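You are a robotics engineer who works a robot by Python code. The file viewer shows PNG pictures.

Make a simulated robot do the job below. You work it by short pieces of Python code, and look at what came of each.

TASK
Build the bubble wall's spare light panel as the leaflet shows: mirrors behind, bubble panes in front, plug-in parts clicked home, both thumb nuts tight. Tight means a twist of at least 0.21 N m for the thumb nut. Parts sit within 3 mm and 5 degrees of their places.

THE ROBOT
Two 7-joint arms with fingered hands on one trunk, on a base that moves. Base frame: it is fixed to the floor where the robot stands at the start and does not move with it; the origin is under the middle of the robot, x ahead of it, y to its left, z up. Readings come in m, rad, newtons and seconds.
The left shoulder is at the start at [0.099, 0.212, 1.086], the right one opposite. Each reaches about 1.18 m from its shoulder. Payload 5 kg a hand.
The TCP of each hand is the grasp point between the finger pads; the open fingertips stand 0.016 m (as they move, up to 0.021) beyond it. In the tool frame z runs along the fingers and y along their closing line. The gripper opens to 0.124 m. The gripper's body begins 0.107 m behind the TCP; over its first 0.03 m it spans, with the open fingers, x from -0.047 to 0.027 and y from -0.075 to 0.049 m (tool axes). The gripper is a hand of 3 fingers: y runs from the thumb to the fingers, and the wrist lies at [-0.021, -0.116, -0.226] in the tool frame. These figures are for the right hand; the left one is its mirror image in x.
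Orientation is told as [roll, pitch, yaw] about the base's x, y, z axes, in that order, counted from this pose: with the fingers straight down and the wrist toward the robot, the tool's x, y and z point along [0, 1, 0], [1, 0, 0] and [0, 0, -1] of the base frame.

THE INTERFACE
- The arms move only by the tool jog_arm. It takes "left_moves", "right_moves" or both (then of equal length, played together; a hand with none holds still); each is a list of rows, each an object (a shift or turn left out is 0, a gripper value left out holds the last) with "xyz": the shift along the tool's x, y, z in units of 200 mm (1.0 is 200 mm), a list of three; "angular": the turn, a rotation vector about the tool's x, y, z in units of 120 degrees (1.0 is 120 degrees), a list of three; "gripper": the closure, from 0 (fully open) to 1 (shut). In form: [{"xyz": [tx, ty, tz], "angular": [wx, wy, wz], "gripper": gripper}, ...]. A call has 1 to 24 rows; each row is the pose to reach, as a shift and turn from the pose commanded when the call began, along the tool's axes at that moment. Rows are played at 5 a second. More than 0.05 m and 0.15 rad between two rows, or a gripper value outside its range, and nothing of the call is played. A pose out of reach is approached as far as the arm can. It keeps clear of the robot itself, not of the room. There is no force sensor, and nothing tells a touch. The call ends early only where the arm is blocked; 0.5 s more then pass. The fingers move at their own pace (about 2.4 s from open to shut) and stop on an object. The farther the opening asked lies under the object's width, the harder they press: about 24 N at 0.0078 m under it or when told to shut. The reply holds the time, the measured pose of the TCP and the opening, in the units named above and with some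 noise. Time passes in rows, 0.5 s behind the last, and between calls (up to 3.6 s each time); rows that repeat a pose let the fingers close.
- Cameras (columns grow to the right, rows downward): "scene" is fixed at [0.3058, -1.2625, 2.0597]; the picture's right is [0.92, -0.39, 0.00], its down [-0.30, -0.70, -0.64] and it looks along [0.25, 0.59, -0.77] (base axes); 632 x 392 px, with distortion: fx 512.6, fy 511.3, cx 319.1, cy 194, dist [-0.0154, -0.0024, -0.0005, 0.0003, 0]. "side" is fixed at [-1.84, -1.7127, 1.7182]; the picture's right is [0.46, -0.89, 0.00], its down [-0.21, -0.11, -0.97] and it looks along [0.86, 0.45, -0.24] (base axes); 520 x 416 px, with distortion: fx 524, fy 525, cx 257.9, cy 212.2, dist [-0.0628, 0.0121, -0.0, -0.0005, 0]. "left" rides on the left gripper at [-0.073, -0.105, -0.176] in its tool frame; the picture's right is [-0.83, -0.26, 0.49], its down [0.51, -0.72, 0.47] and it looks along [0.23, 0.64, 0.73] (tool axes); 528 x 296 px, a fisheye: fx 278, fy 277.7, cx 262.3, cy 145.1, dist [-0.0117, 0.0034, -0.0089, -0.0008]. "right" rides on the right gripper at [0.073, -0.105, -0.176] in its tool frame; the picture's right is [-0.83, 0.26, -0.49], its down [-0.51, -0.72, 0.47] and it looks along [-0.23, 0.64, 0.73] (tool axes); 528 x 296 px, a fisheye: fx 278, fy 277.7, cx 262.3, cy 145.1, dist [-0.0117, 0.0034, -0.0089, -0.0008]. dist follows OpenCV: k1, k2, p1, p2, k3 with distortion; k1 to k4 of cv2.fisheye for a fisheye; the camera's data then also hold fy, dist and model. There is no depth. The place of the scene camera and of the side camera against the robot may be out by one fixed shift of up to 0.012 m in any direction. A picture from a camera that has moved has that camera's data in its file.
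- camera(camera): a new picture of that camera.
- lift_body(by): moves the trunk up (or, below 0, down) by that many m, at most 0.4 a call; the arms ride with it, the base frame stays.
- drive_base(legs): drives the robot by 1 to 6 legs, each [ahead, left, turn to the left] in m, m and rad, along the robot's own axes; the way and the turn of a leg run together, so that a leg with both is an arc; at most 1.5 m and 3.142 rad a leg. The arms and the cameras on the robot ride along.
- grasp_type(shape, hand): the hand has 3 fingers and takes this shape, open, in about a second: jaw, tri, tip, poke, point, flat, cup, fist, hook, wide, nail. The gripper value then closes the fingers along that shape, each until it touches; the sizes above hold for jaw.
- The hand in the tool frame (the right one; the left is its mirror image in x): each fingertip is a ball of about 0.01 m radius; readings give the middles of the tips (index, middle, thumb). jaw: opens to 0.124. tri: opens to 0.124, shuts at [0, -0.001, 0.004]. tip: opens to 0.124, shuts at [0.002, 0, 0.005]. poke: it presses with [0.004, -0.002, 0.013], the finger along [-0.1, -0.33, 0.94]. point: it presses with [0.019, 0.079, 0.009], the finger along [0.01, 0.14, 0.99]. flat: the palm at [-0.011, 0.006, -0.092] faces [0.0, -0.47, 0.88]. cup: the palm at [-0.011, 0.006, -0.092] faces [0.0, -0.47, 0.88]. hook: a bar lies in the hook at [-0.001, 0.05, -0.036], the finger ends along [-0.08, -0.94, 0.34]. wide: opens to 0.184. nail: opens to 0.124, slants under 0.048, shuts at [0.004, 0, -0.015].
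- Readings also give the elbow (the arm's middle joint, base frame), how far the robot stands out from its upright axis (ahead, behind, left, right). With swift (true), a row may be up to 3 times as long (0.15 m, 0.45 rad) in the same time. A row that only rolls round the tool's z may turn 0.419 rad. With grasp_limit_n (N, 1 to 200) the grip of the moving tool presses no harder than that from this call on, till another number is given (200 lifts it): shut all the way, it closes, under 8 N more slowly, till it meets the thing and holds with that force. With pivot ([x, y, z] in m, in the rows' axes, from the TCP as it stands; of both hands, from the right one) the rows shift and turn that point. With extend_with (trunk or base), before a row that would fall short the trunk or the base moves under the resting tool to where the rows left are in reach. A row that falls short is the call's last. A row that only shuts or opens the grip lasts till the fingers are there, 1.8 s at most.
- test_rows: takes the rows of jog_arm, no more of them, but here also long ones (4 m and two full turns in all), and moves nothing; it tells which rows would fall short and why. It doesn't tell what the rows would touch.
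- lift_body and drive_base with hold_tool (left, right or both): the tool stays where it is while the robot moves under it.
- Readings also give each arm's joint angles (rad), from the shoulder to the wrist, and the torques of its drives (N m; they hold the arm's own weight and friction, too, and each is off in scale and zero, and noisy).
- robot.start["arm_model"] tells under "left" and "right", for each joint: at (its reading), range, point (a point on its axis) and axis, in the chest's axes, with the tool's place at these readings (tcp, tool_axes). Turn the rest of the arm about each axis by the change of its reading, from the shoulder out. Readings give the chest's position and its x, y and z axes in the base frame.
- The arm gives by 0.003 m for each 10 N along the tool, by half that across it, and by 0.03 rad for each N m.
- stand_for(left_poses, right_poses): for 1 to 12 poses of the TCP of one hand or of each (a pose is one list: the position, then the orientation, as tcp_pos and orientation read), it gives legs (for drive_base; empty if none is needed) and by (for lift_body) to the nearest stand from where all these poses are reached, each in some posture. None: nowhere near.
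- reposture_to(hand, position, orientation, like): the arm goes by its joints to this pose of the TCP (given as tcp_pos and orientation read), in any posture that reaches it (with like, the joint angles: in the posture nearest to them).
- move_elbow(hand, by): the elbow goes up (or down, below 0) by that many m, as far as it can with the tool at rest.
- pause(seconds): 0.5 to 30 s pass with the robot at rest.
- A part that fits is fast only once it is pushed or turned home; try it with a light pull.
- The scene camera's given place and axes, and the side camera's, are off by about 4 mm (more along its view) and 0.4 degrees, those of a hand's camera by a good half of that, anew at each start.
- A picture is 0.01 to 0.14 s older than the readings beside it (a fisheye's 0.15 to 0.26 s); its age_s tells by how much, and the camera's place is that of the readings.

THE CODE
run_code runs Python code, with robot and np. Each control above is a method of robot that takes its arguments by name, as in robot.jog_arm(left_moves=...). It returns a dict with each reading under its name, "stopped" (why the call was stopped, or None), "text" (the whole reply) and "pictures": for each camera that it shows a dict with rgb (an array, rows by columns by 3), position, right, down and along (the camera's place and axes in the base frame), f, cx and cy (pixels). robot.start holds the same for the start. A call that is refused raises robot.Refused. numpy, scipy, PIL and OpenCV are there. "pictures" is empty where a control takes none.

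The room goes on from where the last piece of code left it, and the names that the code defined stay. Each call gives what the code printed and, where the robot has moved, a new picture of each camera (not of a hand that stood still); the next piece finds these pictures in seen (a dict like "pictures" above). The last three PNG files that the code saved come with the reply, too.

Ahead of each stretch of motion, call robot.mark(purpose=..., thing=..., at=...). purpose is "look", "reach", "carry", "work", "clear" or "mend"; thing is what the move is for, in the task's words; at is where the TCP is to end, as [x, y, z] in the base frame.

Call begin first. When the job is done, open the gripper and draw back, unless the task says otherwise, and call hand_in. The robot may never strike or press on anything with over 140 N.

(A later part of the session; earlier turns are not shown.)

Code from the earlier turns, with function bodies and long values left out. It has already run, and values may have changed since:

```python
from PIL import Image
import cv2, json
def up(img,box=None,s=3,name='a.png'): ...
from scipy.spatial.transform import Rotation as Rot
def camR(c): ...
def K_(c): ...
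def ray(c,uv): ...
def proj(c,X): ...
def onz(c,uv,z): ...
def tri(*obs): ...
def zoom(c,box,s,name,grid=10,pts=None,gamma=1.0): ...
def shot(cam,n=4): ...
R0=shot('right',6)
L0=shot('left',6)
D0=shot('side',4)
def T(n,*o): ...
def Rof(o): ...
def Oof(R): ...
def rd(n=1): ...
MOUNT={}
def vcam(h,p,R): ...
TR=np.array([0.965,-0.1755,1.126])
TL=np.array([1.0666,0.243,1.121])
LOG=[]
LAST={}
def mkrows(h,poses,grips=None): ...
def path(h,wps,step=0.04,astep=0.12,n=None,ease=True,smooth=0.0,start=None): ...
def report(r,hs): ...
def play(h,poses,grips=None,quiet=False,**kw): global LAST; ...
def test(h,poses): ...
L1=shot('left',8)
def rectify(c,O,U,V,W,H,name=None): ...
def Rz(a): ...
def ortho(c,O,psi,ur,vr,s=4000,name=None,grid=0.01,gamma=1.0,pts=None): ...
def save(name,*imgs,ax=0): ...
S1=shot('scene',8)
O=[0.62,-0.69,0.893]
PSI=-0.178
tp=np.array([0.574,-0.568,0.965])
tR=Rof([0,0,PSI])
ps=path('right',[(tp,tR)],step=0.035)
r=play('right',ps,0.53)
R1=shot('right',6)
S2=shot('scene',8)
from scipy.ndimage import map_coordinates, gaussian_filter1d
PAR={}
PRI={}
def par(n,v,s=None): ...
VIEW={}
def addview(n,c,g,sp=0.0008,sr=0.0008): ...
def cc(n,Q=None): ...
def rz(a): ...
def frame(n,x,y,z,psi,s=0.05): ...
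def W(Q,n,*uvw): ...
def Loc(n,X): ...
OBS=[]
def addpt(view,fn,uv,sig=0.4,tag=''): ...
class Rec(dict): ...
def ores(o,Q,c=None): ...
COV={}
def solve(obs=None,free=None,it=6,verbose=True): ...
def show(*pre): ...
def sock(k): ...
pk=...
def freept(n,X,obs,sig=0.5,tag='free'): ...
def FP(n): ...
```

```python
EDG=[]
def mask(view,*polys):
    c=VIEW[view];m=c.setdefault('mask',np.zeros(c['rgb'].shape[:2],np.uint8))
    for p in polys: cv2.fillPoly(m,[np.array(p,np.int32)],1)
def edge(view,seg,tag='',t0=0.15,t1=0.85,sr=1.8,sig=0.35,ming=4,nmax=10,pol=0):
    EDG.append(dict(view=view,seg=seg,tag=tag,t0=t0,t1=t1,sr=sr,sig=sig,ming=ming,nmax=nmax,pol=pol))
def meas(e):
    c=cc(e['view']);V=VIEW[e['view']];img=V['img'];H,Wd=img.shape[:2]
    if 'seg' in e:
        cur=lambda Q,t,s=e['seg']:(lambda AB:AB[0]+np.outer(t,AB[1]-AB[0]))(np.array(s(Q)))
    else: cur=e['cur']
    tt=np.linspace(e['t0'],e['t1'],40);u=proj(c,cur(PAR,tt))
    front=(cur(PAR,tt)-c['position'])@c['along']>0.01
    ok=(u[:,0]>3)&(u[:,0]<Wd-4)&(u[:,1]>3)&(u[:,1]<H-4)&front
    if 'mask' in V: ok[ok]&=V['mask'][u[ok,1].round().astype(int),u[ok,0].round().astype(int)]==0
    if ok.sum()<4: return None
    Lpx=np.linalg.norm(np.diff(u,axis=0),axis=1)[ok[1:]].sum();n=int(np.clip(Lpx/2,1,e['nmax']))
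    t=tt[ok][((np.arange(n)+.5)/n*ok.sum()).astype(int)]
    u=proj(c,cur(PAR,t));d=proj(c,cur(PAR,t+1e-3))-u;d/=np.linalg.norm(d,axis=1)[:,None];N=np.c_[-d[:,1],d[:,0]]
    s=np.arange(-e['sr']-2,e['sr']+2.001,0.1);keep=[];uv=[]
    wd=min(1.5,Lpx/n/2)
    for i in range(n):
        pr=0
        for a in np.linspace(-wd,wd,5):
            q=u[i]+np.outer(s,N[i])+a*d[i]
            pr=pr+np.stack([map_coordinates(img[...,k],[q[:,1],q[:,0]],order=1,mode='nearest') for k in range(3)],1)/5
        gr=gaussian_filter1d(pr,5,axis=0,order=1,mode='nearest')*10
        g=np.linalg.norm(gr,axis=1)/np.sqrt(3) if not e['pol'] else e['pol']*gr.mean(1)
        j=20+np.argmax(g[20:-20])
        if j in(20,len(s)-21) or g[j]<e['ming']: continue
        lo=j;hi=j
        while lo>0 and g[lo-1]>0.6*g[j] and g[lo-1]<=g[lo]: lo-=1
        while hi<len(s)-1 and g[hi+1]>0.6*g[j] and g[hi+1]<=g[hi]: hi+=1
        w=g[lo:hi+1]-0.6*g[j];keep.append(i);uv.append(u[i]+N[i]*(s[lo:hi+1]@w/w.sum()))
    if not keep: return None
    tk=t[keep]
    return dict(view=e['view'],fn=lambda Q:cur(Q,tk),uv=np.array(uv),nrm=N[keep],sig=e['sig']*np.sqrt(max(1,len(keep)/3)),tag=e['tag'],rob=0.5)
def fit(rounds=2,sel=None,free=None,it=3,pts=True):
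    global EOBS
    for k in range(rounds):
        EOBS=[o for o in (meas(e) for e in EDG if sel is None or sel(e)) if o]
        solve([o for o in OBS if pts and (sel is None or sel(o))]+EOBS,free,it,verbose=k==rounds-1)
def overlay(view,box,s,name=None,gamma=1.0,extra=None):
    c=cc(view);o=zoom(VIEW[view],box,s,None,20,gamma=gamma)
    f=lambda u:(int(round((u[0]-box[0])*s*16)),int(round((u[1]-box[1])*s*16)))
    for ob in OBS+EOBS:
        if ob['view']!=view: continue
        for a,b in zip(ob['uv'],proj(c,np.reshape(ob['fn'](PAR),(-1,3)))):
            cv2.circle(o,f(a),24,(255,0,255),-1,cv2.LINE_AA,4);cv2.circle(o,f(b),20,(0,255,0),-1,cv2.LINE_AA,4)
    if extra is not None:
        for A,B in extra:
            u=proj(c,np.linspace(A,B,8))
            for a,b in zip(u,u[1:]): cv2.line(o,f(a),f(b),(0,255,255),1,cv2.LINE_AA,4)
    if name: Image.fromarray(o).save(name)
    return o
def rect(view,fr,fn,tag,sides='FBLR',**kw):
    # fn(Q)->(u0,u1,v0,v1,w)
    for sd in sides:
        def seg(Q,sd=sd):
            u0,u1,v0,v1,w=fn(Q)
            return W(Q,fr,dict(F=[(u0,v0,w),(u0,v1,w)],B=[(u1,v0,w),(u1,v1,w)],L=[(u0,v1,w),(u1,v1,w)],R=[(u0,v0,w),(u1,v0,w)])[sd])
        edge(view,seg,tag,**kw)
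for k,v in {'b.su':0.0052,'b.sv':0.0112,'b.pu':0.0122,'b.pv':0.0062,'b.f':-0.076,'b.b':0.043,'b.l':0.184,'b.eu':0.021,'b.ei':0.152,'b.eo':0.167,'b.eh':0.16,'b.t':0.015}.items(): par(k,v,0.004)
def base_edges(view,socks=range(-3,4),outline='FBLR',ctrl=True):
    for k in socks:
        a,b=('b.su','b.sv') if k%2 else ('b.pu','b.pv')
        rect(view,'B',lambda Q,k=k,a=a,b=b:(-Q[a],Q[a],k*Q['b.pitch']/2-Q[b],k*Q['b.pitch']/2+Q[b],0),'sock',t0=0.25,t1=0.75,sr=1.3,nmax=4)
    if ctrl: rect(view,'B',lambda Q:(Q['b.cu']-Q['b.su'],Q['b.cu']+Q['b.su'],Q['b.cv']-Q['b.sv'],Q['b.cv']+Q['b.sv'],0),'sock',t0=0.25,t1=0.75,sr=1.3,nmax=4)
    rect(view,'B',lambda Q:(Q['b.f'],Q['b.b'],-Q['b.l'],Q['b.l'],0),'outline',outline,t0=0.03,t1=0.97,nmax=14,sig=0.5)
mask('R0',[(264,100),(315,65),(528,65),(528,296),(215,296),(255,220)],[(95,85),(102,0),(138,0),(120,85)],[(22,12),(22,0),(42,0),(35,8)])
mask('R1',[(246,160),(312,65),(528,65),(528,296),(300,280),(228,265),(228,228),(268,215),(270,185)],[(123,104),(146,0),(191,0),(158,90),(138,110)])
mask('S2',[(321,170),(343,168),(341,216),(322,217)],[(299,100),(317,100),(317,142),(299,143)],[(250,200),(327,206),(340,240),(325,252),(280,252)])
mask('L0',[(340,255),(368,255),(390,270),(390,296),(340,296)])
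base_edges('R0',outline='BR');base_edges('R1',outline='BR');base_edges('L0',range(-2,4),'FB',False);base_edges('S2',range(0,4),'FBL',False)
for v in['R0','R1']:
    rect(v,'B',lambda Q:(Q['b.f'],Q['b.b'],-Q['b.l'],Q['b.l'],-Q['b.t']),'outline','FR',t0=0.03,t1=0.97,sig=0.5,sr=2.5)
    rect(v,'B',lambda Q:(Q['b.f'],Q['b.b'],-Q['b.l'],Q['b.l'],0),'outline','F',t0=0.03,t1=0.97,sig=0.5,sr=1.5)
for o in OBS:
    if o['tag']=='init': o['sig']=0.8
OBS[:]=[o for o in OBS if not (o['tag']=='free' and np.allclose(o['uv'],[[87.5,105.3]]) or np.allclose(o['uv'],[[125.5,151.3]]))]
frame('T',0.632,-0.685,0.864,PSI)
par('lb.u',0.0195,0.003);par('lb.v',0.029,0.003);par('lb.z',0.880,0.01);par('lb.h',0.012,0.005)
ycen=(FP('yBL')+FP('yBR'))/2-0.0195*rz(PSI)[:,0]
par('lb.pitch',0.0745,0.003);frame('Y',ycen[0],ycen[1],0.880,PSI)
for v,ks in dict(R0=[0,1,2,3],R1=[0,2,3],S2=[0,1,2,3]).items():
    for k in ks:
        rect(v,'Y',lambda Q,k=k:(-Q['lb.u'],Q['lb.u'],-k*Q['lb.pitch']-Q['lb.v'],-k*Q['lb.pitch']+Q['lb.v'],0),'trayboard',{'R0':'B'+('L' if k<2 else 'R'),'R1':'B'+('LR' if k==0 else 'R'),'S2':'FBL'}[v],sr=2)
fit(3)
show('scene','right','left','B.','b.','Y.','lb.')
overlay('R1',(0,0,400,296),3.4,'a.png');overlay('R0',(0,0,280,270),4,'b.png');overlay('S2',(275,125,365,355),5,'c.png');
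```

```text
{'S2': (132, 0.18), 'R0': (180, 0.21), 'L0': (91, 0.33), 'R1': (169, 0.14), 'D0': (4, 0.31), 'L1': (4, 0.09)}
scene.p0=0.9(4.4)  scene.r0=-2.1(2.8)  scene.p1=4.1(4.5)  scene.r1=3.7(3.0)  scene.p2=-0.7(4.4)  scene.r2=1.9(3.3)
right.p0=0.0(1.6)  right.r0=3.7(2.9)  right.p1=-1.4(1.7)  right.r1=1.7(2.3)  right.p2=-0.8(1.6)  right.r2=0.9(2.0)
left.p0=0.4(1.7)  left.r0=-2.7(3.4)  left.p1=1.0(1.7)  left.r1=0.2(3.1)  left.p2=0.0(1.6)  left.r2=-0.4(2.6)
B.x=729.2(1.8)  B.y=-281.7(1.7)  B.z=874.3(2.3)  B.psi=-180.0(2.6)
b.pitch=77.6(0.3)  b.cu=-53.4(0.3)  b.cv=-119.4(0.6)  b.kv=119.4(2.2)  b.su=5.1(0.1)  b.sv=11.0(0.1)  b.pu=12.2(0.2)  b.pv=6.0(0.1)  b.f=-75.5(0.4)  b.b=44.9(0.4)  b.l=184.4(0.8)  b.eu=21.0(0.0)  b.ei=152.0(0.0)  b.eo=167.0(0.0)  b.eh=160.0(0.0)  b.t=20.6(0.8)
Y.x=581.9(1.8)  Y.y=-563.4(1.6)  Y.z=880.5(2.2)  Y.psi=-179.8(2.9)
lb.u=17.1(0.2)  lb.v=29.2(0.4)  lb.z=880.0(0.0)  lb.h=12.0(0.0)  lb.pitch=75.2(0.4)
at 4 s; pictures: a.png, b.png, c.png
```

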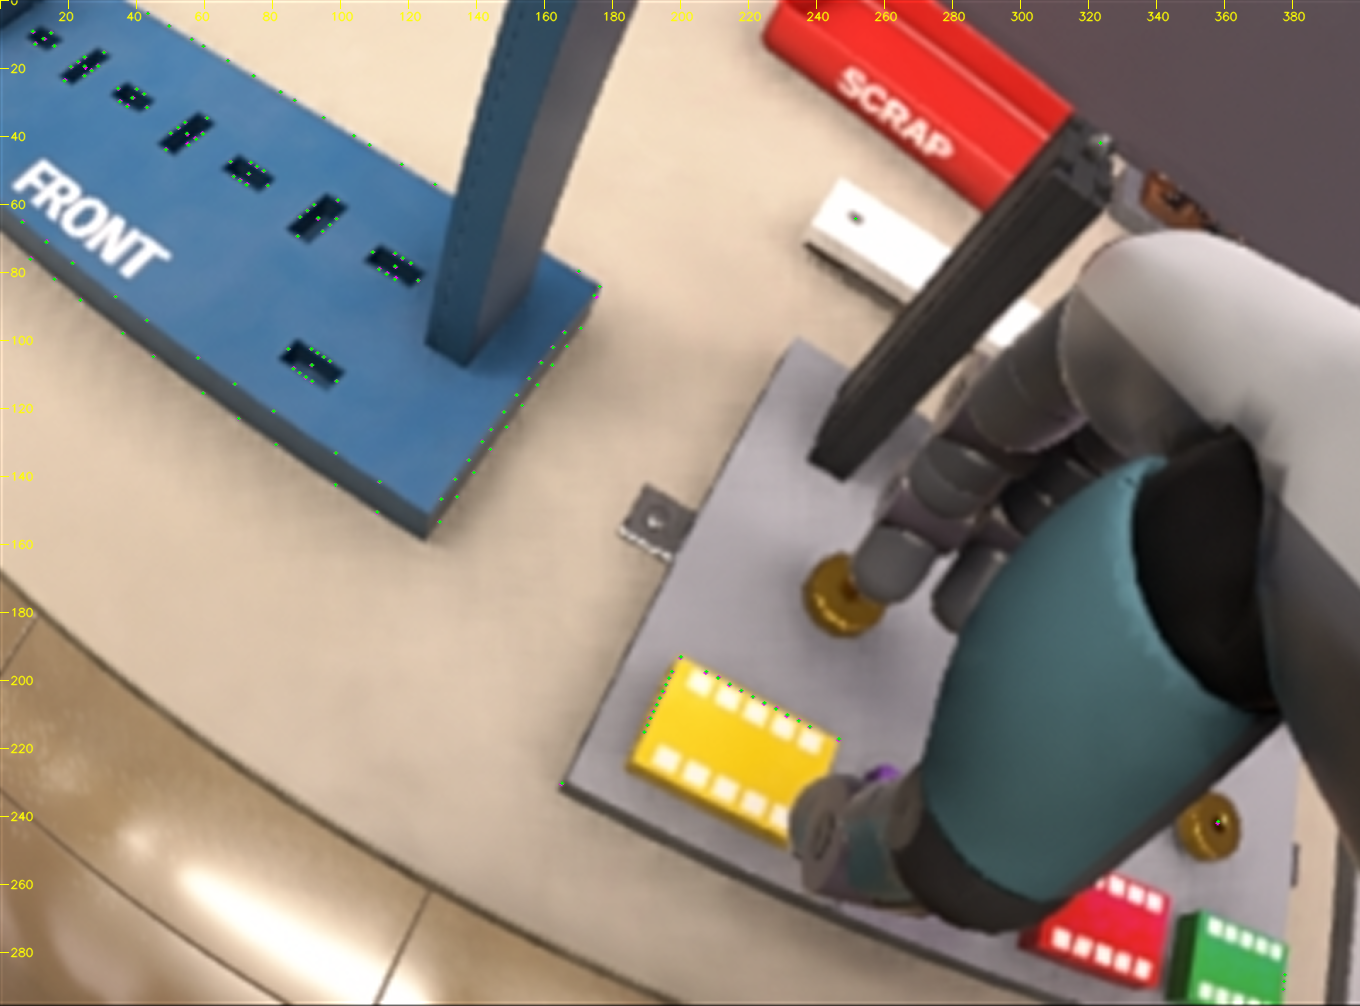

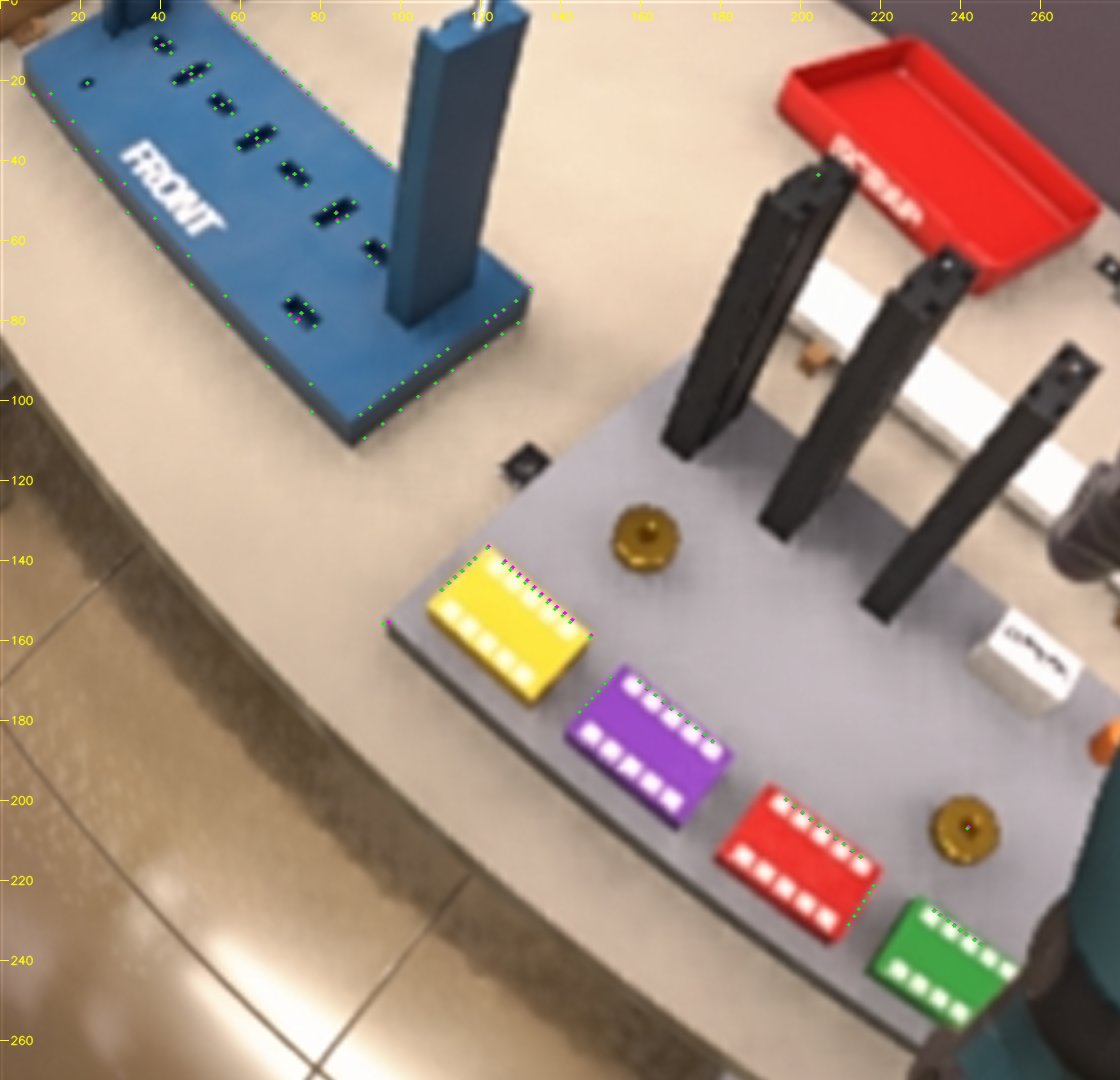

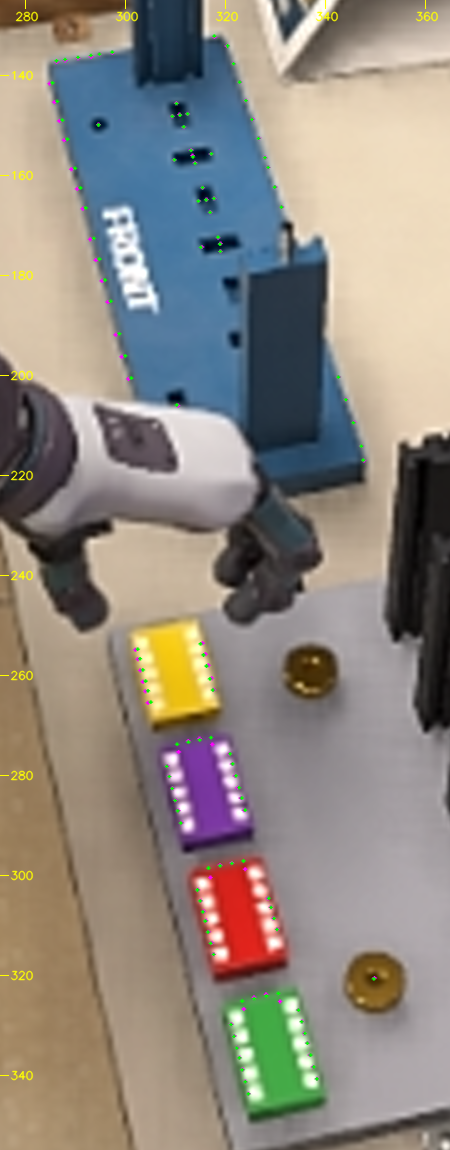

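```python
EDG[:]=[e for e in EDG if e['tag']!='trayboard']
par('led.u',0.0142,0.002);par('led.p',0.0102,0.001)
LEDS=[]
def ledfn(fr,idx): return lambda Q:W(Q,fr,[(s*Q['led.u'],j*Q['led.p'],0) for s,j in idx])
def blob(view,uv,rad,chan=None):
    img=VIEW[view]['img'];wv=img.min(2) if chan is None else chan(img)
    a,b=np.meshgrid(np.arange(-rad,rad+.01,0.25),np.arange(-rad,rad+.01,0.25));m=(a*a+b*b)<=rad*rad
    uv=np.array(uv,float)
    for _ in range(8):
        v=map_coordinates(wv,[uv[1]+b,uv[0]+a],order=1,mode='nearest');lo,hi=np.percentile(v[m],10),v[m].max()
        w=np.clip(v-(lo+0.45*(hi-lo)),0,None)*m;w=np.minimum(w,0.35*(hi-lo));uv=uv+np.array([(w*a).sum(),(w*b).sum()])/max(w.sum(),1e-9)
    return uv,hi-lo
def leds(view,fr,tag='led',sig=0.35,fn=None,skip=()):
    c=cc(view);V=VIEW[view];idx=[];U=[];fn=fn or ledfn
    OBS[:]=[o for o in OBS if not(o['view']==view and o.get('fr')==fr)]
    u2=proj(c,fn(fr,[(1,0),(1,1)])(PAR));sp=np.linalg.norm(u2[0]-u2[1])
    for s in(-1,1):
        for j in range(-2,3):
            u=proj(c,fn(fr,[(s,j)])(PAR))[0]
            if (s,j) in skip or not(4<u[0]<V['rgb'].shape[1]-5 and 4<u[1]<V['rgb'].shape[0]-5): continue
            if 'mask' in V and V['mask'][int(u[1]),int(u[0])]: continue
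            b,k=blob(view,u,sp*0.5)
            if k>25 and np.linalg.norm(b-u)<sp*0.5: idx.append((s,j));U.append(b)
    if idx: addpt(view,fn(fr,idx),U,sig,tag);OBS[-1]['fr']=fr
    return len(idx)
for k,n in enumerate(['Y','Pp','Rd','G']):
    X=W(PAR,'Y',-0.0015,-k*0.0752,0) if k else W(PAR,'Y',-0.0015,0,0)
    if k==0: X0=X
    else: X=X+rz(PSI)@[0.0015,0,0]
    frame(n,X[0],X[1],0.881,-0.18)
_W=W
BZ=['Y','Pp','Rd','G']
par('tb.z',0.881,0.02);par('tb.psi',-0.18,0.1)
def ledtray(fr,idx): return lambda Q:np.array([Q[fr+'.x'],Q[fr+'.y'],Q['tb.z']])+np.array([(s*Q['led.u'],j*Q['led.p'],0) for s,j in idx])@rz(Q[fr+'.psi']).T
for it in range(2):
    for v in['R0','R1','S2']:
        print(v,[leds(v,n,fn=ledtray,sig=0.5 if v=='S2' else 0.35) for n in BZ])
    fit(1)
for n in BZ: PAR[n+'.z']=PAR['tb.z']
show('scene','right','B.','led','tb','Y.','Pp','Rd','G.')
def boxe(fr,u0,u1,v0,v1,w0,w1):
    E=[]
    for w in(w0,w1): E+=[[(u0,v0,w),(u1,v0,w)],[(u1,v0,w),(u1,v1,w)],[(u1,v1,w),(u0,v1,w)],[(u0,v1,w),(u0,v0,w)]]
    E+=[[(u,v,w0),(u,v,w1)] for u in(u0,u1) for v in(v0,v1)]
    return [W(PAR,fr,e) for e in E]
ex=sum([boxe(n,-0.019,0.019,-0.029,0.029,-0.013,-0.001) for n in BZ],[])
save('a.png',overlay('R1',(160,180,260,260),7,extra=ex),overlay('R1',(290,230,390,296),7,extra=ex),ax=1)
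save('b.png',overlay('R0',(95,130,260,260),5,extra=ex),overlay('S2',(290,240,350,360),8,extra=ex),ax=1)
D1=shot('side',6);addview('D1',D1,'side');overlay('D1',(255,205,345,265),14,'c.png',extra=ex);
```

```text
R0 [10, 10, 10, 6]
R1 [9, 0, 1, 0]
S2 [9, 10, 10, 10]
{'S2': (150, 0.14), 'R0': (196, 0.18), 'L0': (91, 0.32), 'R1': (166, 0.13), 'D0': (4, 0.32), 'L1': (4, 0.06)}
R0 [10, 10, 10, 6]
R1 [9, 0, 1, 0]
S2 [9, 10, 10, 10]
{'S2': (150, 0.14), 'R0': (196, 0.18), 'L0': (91, 0.32), 'R1': (164, 0.12), 'D0': (4, 0.32), 'L1': (4, 0.06)}
scene.p0=0.1(4.3)  scene.r0=-2.9(2.7)  scene.p1=2.2(4.3)  scene.r1=3.8(2.9)  scene.p2=-2.6(4.1)  scene.r2=2.2(3.3)
right.p0=-0.3(1.6)  right.r0=4.7(2.8)  right.p1=-1.7(1.7)  right.r1=0.1(2.3)  right.p2=-0.2(1.5)  right.r2=1.4(2.0)
B.x=728.8(1.8)  B.y=-281.5(1.7)  B.z=875.4(2.3)  B.psi=-179.7(2.6)
led.u=13.9(0.1)  led.p=9.9(0.1)
tb.z=881.4(2.1)  tb.psi=-180.0(0.0)
Y.x=581.4(1.7)  Y.y=-562.2(1.6)  Y.z=881.4(2.2)  Y.psi=-179.9(5.9)
Pp.x=568.1(1.8)  Pp.y=-636.2(1.6)  Pp.z=881.4(0.0)  Pp.psi=-178.8(8.9)
Rd.x=554.7(1.8)  Rd.y=-710.3(1.7)  Rd.z=881.4(0.0)  Rd.psi=-181.1(8.5)
G.x=541.3(1.9)  G.y=-784.3(1.8)  G.z=881.4(0.0)  G.psi=-179.7(12.0)
at 4 s; pictures: a.png, b.png, c.png
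```

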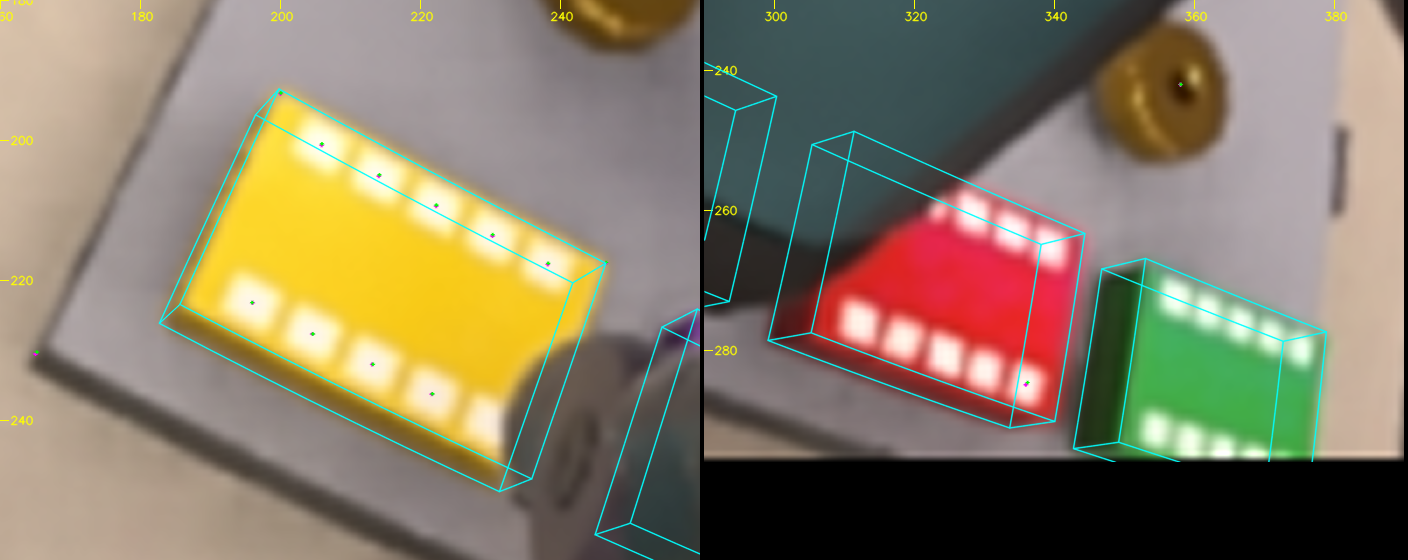

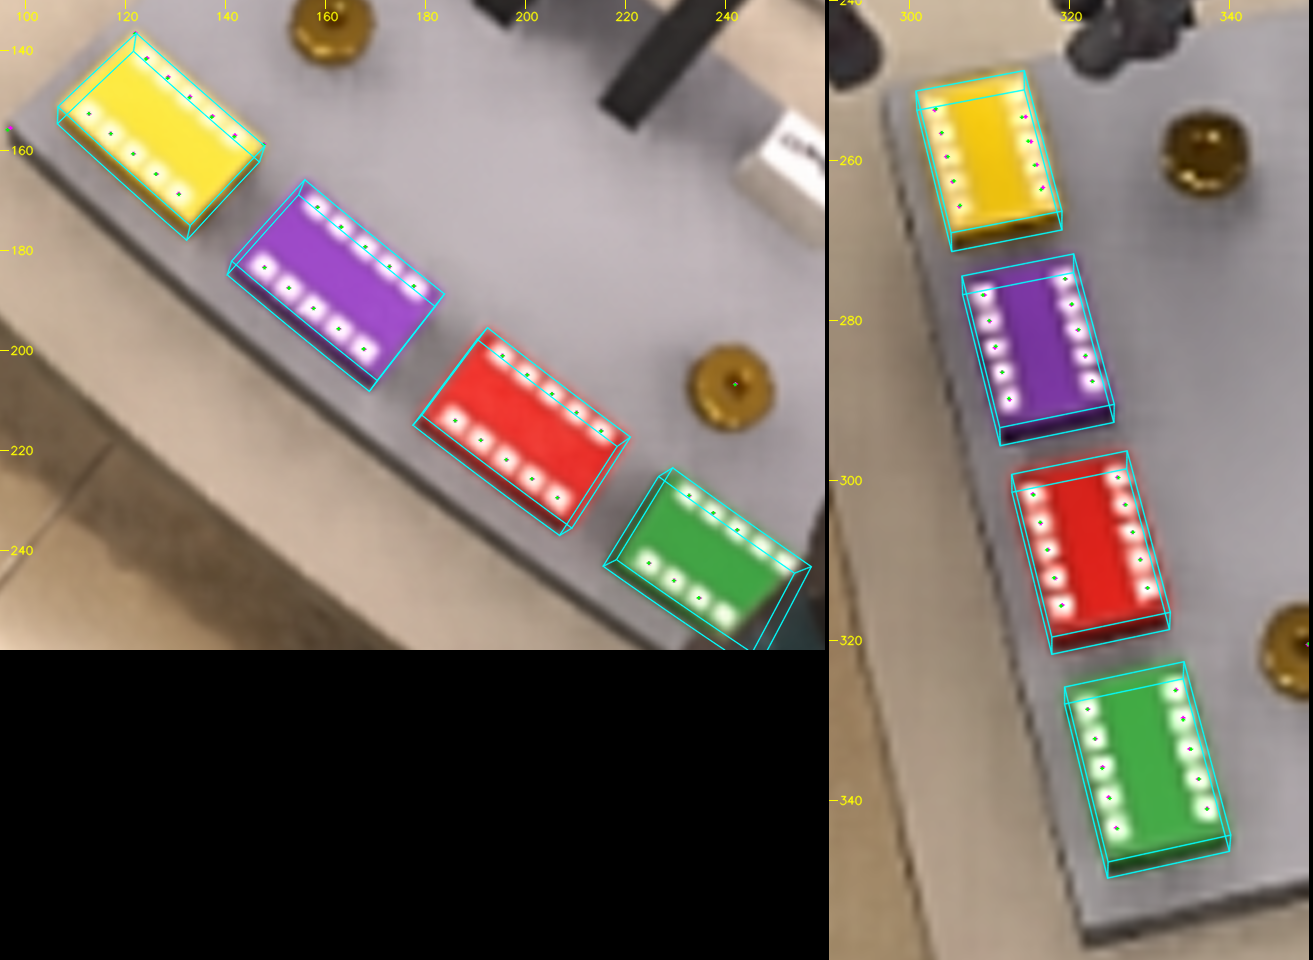

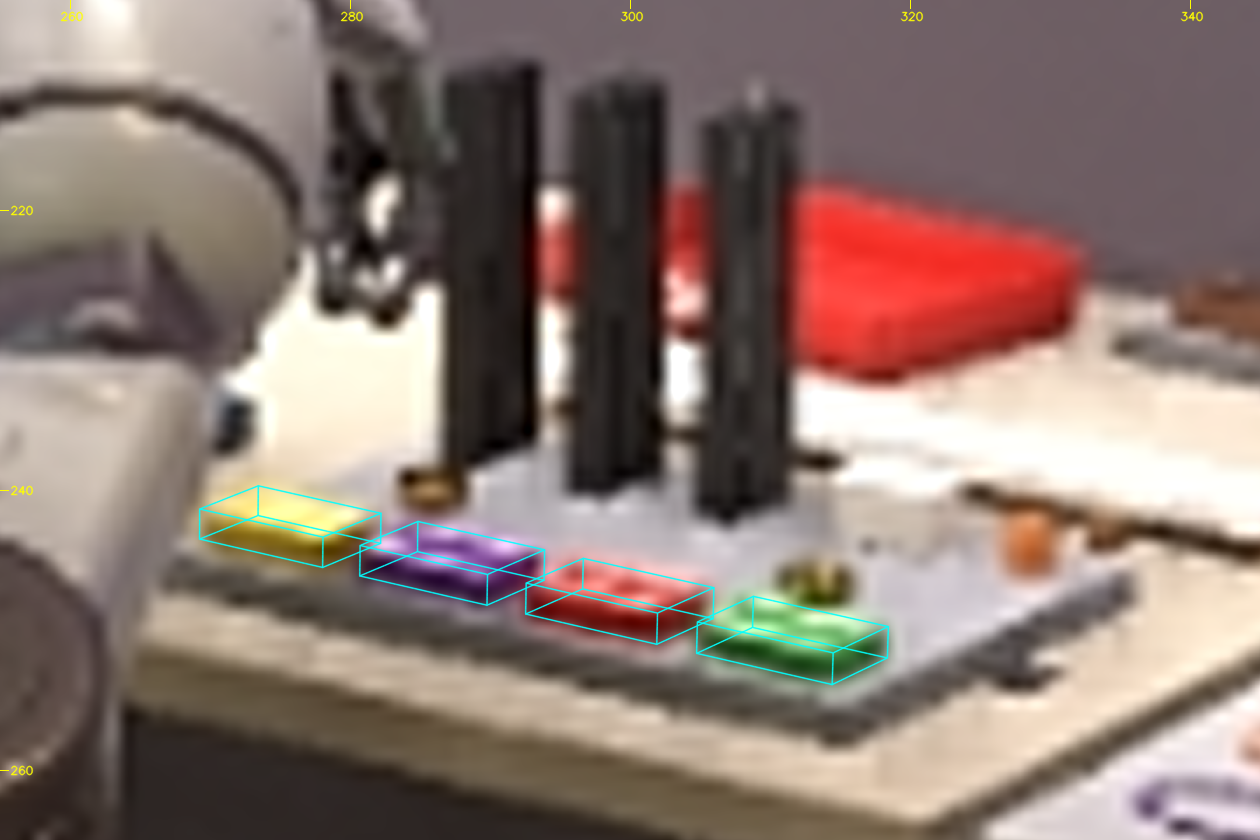

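```python
MT={'right':np.array([0.073,-0.105,-0.176]),'left':np.array([-0.073,-0.105,-0.176])}
MR={'right':np.array([[-0.8301,-0.5070,-0.2320],[0.2617,-0.7216,0.6409],[-0.4923,0.4714,0.7317]])}
U_,_,V_=np.linalg.svd(MR['right']);MR['right']=U_@V_
Fx=np.diag([-1,1,1.]);MR['left']=Fx@MR['right']@np.diag([-1,1,1.])
def tool(view,Q=None):
    """tool pose for a hand view, from camera reading + per-view correction"""
    Q=Q or PAR;c=VIEW[view];h=c['g']
    R=cv2.Rodrigues(np.array([Q[f'{view}.r{k}'] for k in range(3)]))[0]@camR(c)@MR[h].T
    p=c['position']+np.array([Q[f'{view}.p{k}'] for k in range(3)])-R@MT[h]
    return p,R
print(tool('R1'),LOG[1]['r']['right_tcp_pos'],Oof(tool('R1')[1]))
def ballcirc(c,X,r):
    d=X-c['position'];d/=np.linalg.norm(d);a=np.cross(d,[0,0,1.]);a/=np.linalg.norm(a);b=np.cross(d,a)
    t=np.linspace(0,2*np.pi,17);Pq=X+r*(np.outer(np.cos(t),a)+np.outer(np.sin(t),b));return list(zip(Pq,Pq[1:]))
p,R=tool('R1');tips=np.array(LOG[1]['r']['right_fingertips'])@R.T+p
save('a.png',overlay('R1',(220,130,320,280),6,gamma=0.7,extra=sum([ballcirc(cc('R1'),t,0.01) for t in tips],[])),
 overlay('S2',(275,215,345,260),11,gamma=0.7,extra=sum([ballcirc(cc('S2'),t,0.01) for t in tips],[])),ax=1)
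for k,v in {'t.u':0.104,'t.v':0.157,'t.t':0.012}.items(): par(k,v,0.01)
frame('T',0.6355,-0.688,0.868,-0.18)
tb=boxe('T',-.104,.104,-.157,.157,-0.012,0)
save('b.png',overlay('R1',(150,80,400,296),3,extra=tb),overlay('S2',(290,230,410,365),5,extra=tb),ax=1)
```

```text
(array([ 0.5732, -0.5703,  0.9662]), array([[ 0.1777,  0.9841,  0.0012],
       [ 0.9841, -0.1777,  0.0012],
       [ 0.0014,  0.001 , -1.    ]])) [0.5729, -0.5713, 0.9663] [ 0.0014 -0.001  -0.1787]
at 4 s; pictures: a.png, b.png
```

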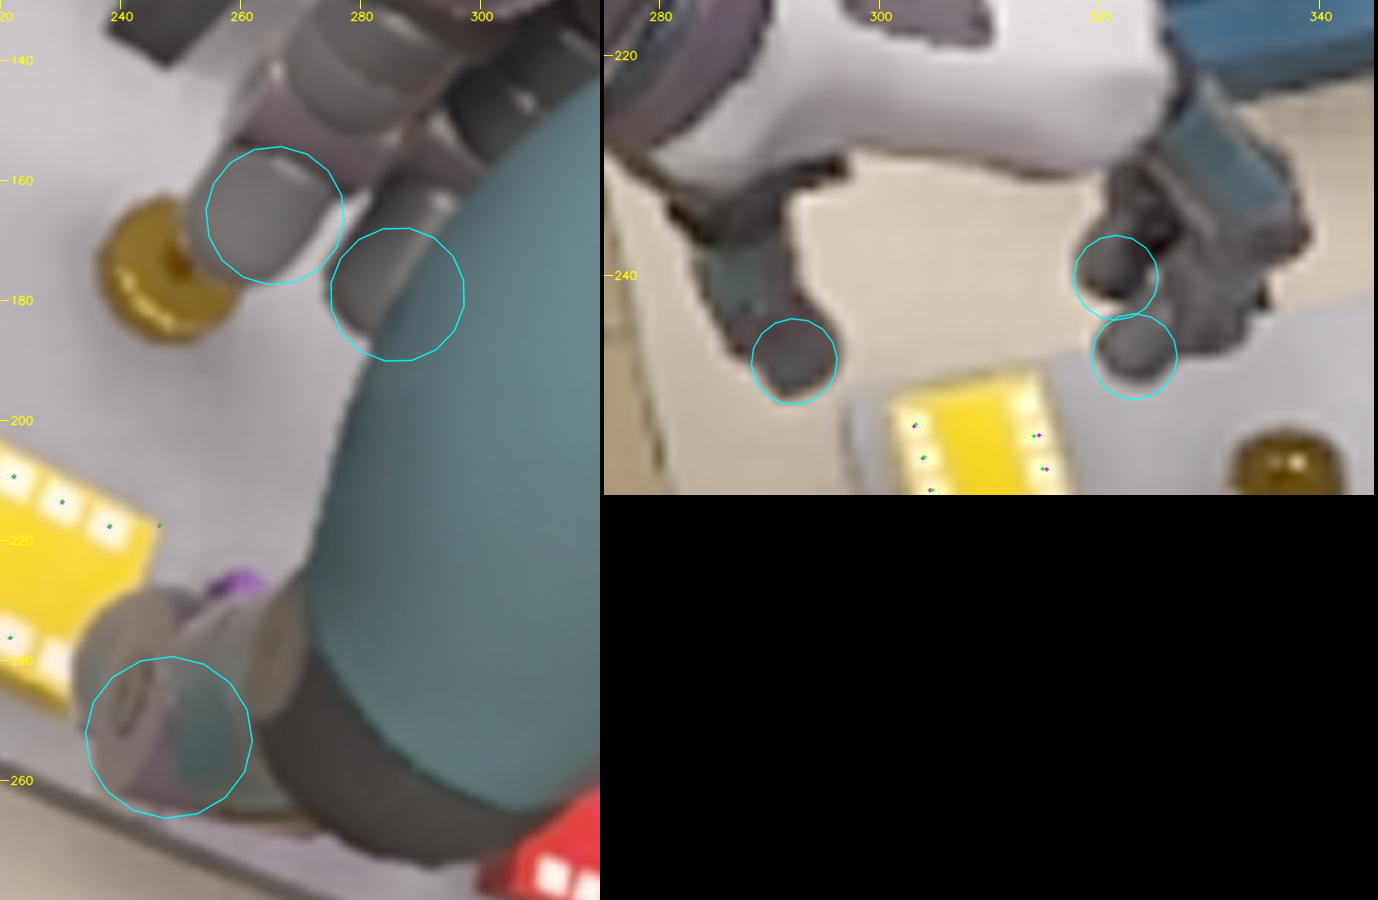

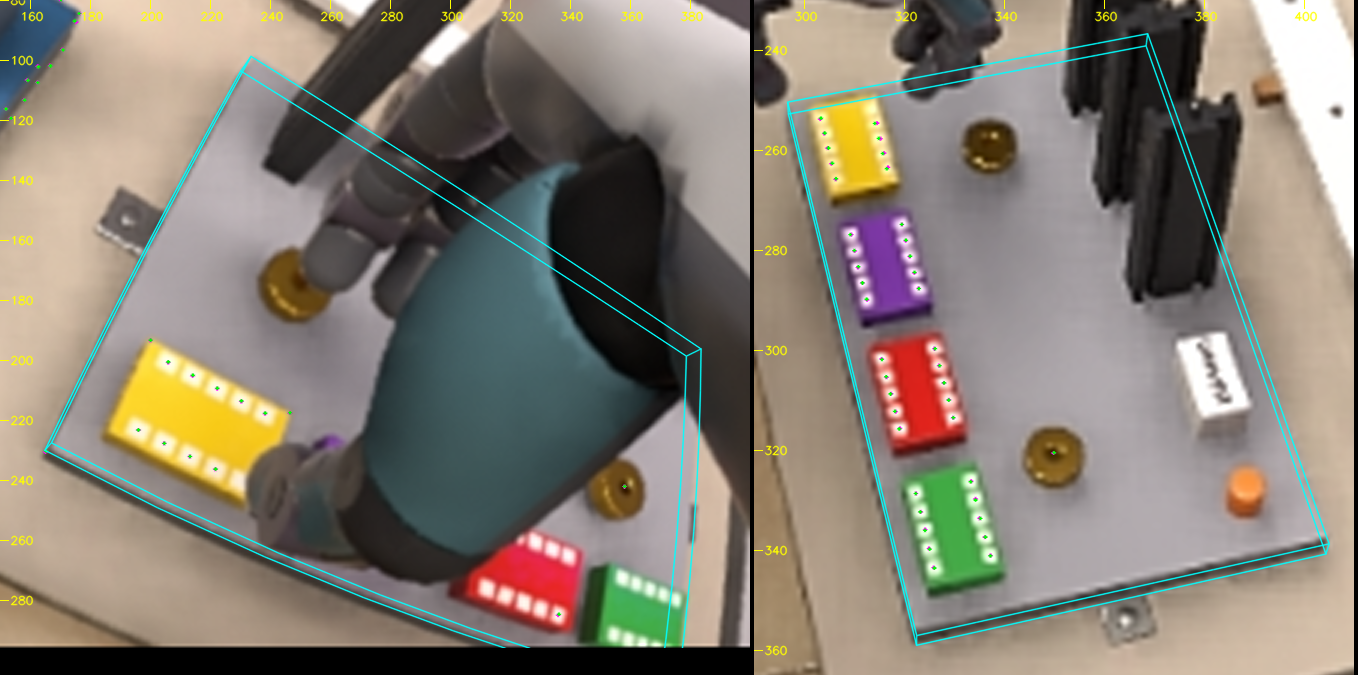

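```python
def G(w): return 1-(w+0.001)/0.124
PSI=-0.180
RB=Rof([0,-0.03,PSI])
eu=rz(PSI)[:,0];ev=rz(PSI)[:,1];ez=np.array([0,0,1.])
yc=W(PAR,'Y',0,0,0)
tp=yc+0.0007*eu;tp[2]=0.888;tp[1]+=0.001
ps=path('right',[(tp+[0,0,0.035],RB),(tp,RB)],step=0.018,smooth=0.5)
r=play('right',ps,G(0.052))
print(r['right_fingertips'],r['chest position'])
R2=shot('right',6);S3=shot('scene',6)
addview('R2',R2,'right');addview('S3',S3,'scene')
print(tool('R2')[0],Oof(tool('R2')[1]))
ex=sum([boxe(n,-0.019,0.019,-0.029,0.029,-0.013,-0.001) for n in BZ],[])
overlay('R2',(0,0,400,296),3.4,'a.png',extra=ex);
```

```text
right t 6.0 stop None pos [ 0.5809 -0.5626  0.8882] err mm [-1.2 -1.2  0.2] rot err [0.002 0.002 0.003] open 0.0531
   q [0.365, 1.129, 0.641, 2.15, 1.063, -1.473, 0.44] tq [13.76, 20.85, 13.42, 6.08, -0.73, 1.09, -0.25]
[[0.0079, 0.0354, 0.0055], [-0.0145, 0.0364, 0.0041], [-0.0003, -0.0372, 0.0028]] [0.0834, 0.0004, 1.0999]
[ 0.5813 -0.5615  0.8866] [ 0.0009 -0.0275 -0.1789]
at 6 s; pictures: scene, right, side, a.png
```

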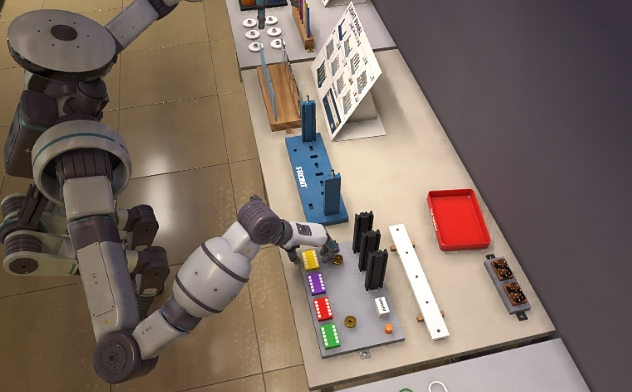

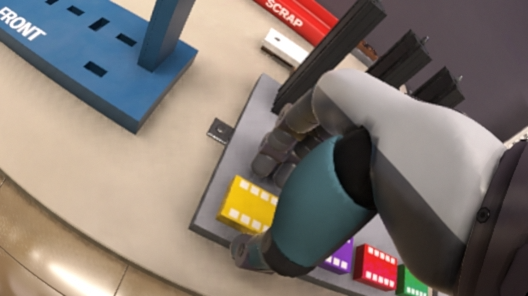

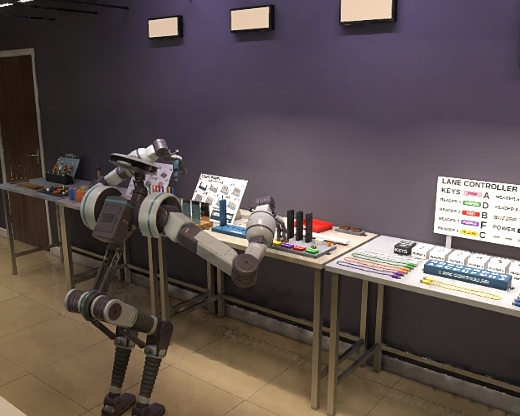

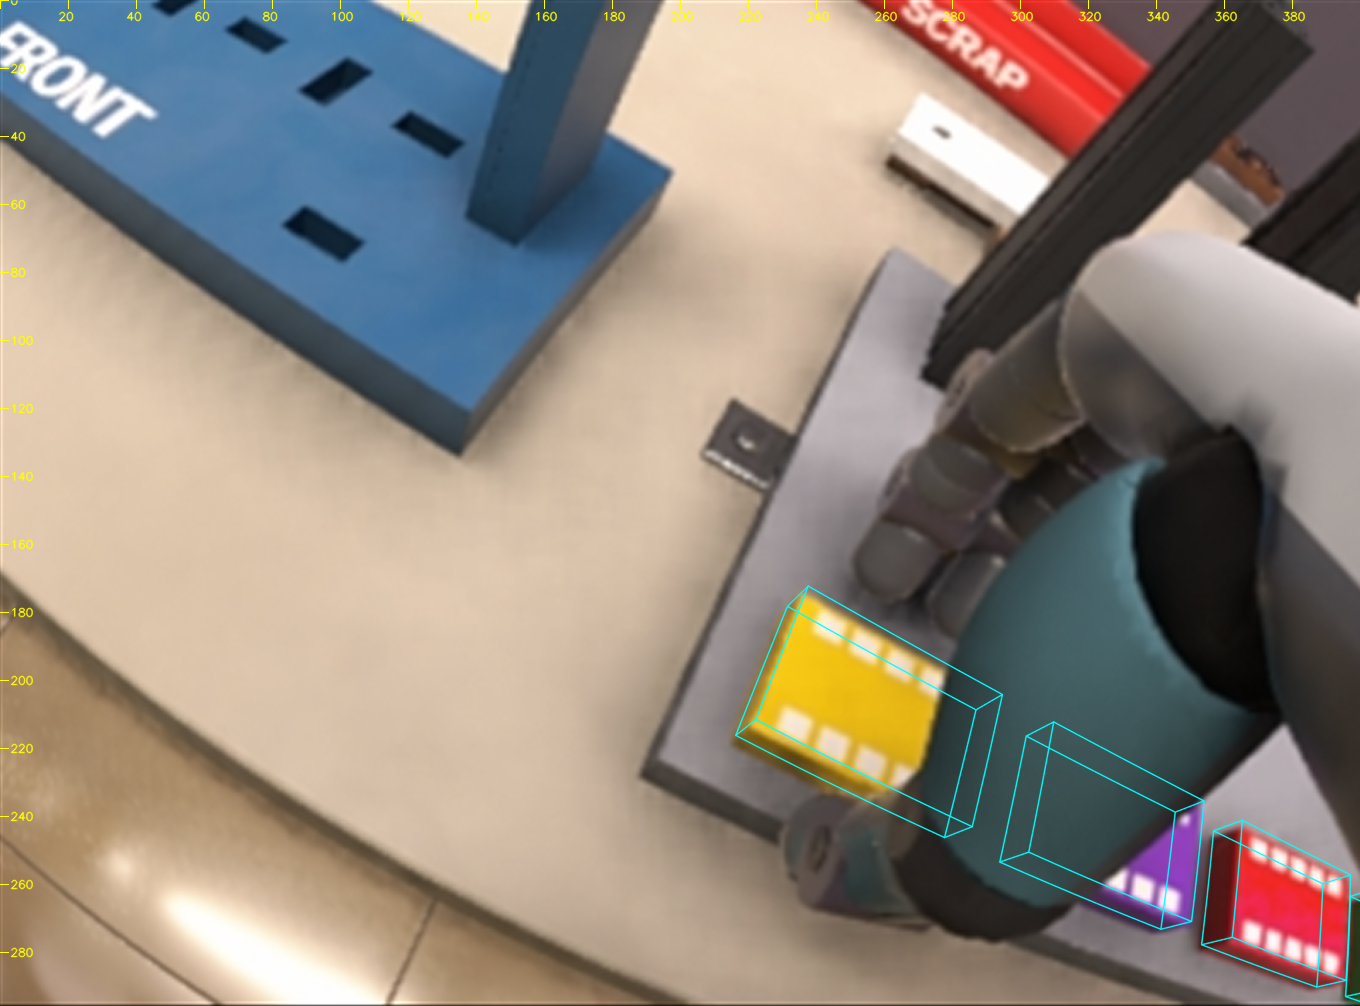

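```python
def fuse(c,h,r):
    c=dict(c);R1_=camR(c)@MR[h].T;p1=c['position']-R1_@MT[h]
    R2_=Rof(r[h+'_orientation']);p2=np.array(r[h+'_tcp_pos'])
    R=Rot.from_matrix([R1_,R2_]).mean().as_matrix()
    pc=(c['position']+p2+R@MT[h])/2
    c['position']=pc;c['right'],c['down'],c['along']=(R@MR[h]).T
    return c
def refuse(n,c,h,r):
    f=fuse(c,h,r)
    for k in['position','right','down','along']: VIEW[n][k]=f[k]
    for k in range(3): PRI[f'{n}.p{k}']=(0,0.0006);PRI[f'{n}.r{k}']=(0,0.0008)
refuse('R0',R0,'right',robot.start);refuse('L0',L0,'left',robot.start);refuse('L1',L1,'left',LOG[0]['r']);refuse('R1',R1,'right',LOG[1]['r']);refuse('R2',R2,'right',LOG[2]['r'])
HM=[(246,160),(262,125),(285,100),(310,85),(318,66),(350,64),(440,105),(500,135),(528,133),(528,296),(425,296),(375,215),(320,272),(295,281),(270,277),(232,269),(226,245),(234,230),(266,227),(271,198),(268,186),(252,177)]
def look(n,h,r=None,k=5,hm=True):
    c=fuse(shot(h,k),h,r or LAST);addview(n,c,h,0.0006,0.0008)
    if hm: mask(n,HM if h=='right' else [(524.6-x,y) for x,y in HM])
    return n
mask('R2',HM,[(134,64),(150,0),(198,0),(175,52),(152,76)],[(268,110),(360,0),(392,10),(285,115)])
VIEW['R1']['mask'][:]=0;mask('R1',HM,[(123,104),(146,0),(191,0),(158,90),(138,110)])
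base_edges('R2',range(-3,0),'BRF')
rect('R2','B',lambda Q:(Q['b.f'],Q['b.b'],-Q['b.l'],Q['b.l'],-Q['b.t']),'outline','FR',t0=0.03,t1=0.97,sig=0.5,sr=2.5)
for it in range(2):
    for v in['R1','R2']: print([leds(v,n,fn=ledtray) for n in BZ])
    fit(1)
frame('T',0.634,-0.6885,0.868,-0.18);PAR['t.u']=0.103;PAR['t.v']=0.155
for v,top,bot in[('R0','FL','F'),('R1','LR','F'),('R2','FL','FL'),('S2','FR','R')]:
    rect(v,'T',lambda Q:(-Q['t.u'],Q['t.u'],-Q['t.v'],Q['t.v'],0),'tray',top,sr=2.5,t0=0.03,t1=0.97,sig=0.6)
    rect(v,'T',lambda Q:(-Q['t.u'],Q['t.u'],-Q['t.v'],Q['t.v'],-Q['t.t']),'tray',bot,sr=2.5,t0=0.03,t1=0.97,sig=0.6)
fit(2)
show('scene','right','B.','b.','led','tb','Y.','Pp','Rd','G.','T.','t.')
print(tool('R2')[0],Oof(tool('R2')[1]))
overlay('R2',(0,0,440,296),3.1,'a.png');
```

```text
[9, 0, 7, 5]
[6, 2, 10, 2]
{'S2': (150, 0.13), 'R0': (197, 0.17), 'L0': (91, 0.27), 'R1': (188, 0.15), 'D0': (4, 0.28), 'L1': (4, 0.12), 'R2': (79, 0.15)}
[9, 0, 6, 5]
[6, 2, 10, 1]
{'S2': (150, 0.13), 'R0': (196, 0.13), 'L0': (90, 0.32), 'R1': (187, 0.14), 'D0': (4, 0.28), 'L1': (4, 0.17), 'R2': (141, 0.1)}
{'S2': (180, 0.13), 'R0': (225, 0.13), 'L0': (90, 0.33), 'R1': (216, 0.15), 'D0': (4, 0.28), 'L1': (4, 0.18), 'R2': (181, 0.11)}
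scene.p0=-0.8(4.3)  scene.r0=-2.8(2.7)  scene.p1=3.6(4.2)  scene.r1=4.1(2.9)  scene.p2=-1.9(3.6)  scene.r2=3.9(3.1)
right.p0=0.8(1.5)  right.r0=2.4(2.4)  right.p1=-1.4(1.6)  right.r1=-1.0(1.7)  right.p2=0.4(1.5)  right.r2=1.3(1.8)
B.x=728.7(1.6)  B.y=-281.2(1.5)  B.z=872.9(1.9)  B.psi=-179.2(2.4)
b.pitch=77.8(0.3)  b.cu=-53.2(0.2)  b.cv=-119.8(0.4)  b.kv=119.8(2.2)  b.su=5.1(0.1)  b.sv=11.0(0.1)  b.pu=12.1(0.1)  b.pv=6.0(0.1)  b.f=-75.5(0.3)  b.b=44.9(0.3)  b.l=184.8(0.6)  b.eu=21.0(0.0)  b.ei=152.0(0.0)  b.eo=167.0(0.0)  b.eh=160.0(0.0)  b.t=21.0(0.5)
led.u=13.8(0.1)  led.p=9.9(0.0)
tb.z=881.6(1.8)  tb.psi=-180.0(0.0)
Y.x=579.9(1.6)  Y.y=-563.4(1.5)  Y.z=881.4(2.2)  Y.psi=-178.2(4.9)
Pp.x=566.6(1.6)  Pp.y=-637.2(1.5)  Pp.z=881.4(0.0)  Pp.psi=-178.7(8.1)
Rd.x=553.2(1.7)  Rd.y=-711.1(1.5)  Rd.z=881.4(0.0)  Rd.psi=-182.6(5.6)
G.x=539.7(1.7)  G.y=-785.0(1.6)  G.z=881.4(0.0)  G.psi=-182.8(8.9)
T.x=632.4(9.8)  T.y=-687.5(2.3)  T.z=867.7(2.0)  T.psi=-179.6(3.1)
t.u=104.1(9.8)  t.v=155.1(0.5)  t.t=0.2(0.9)
[ 0.582  -0.5625  0.8877] [ 0.0025 -0.0285 -0.1797]
at 6 s; pictures: a.png
```

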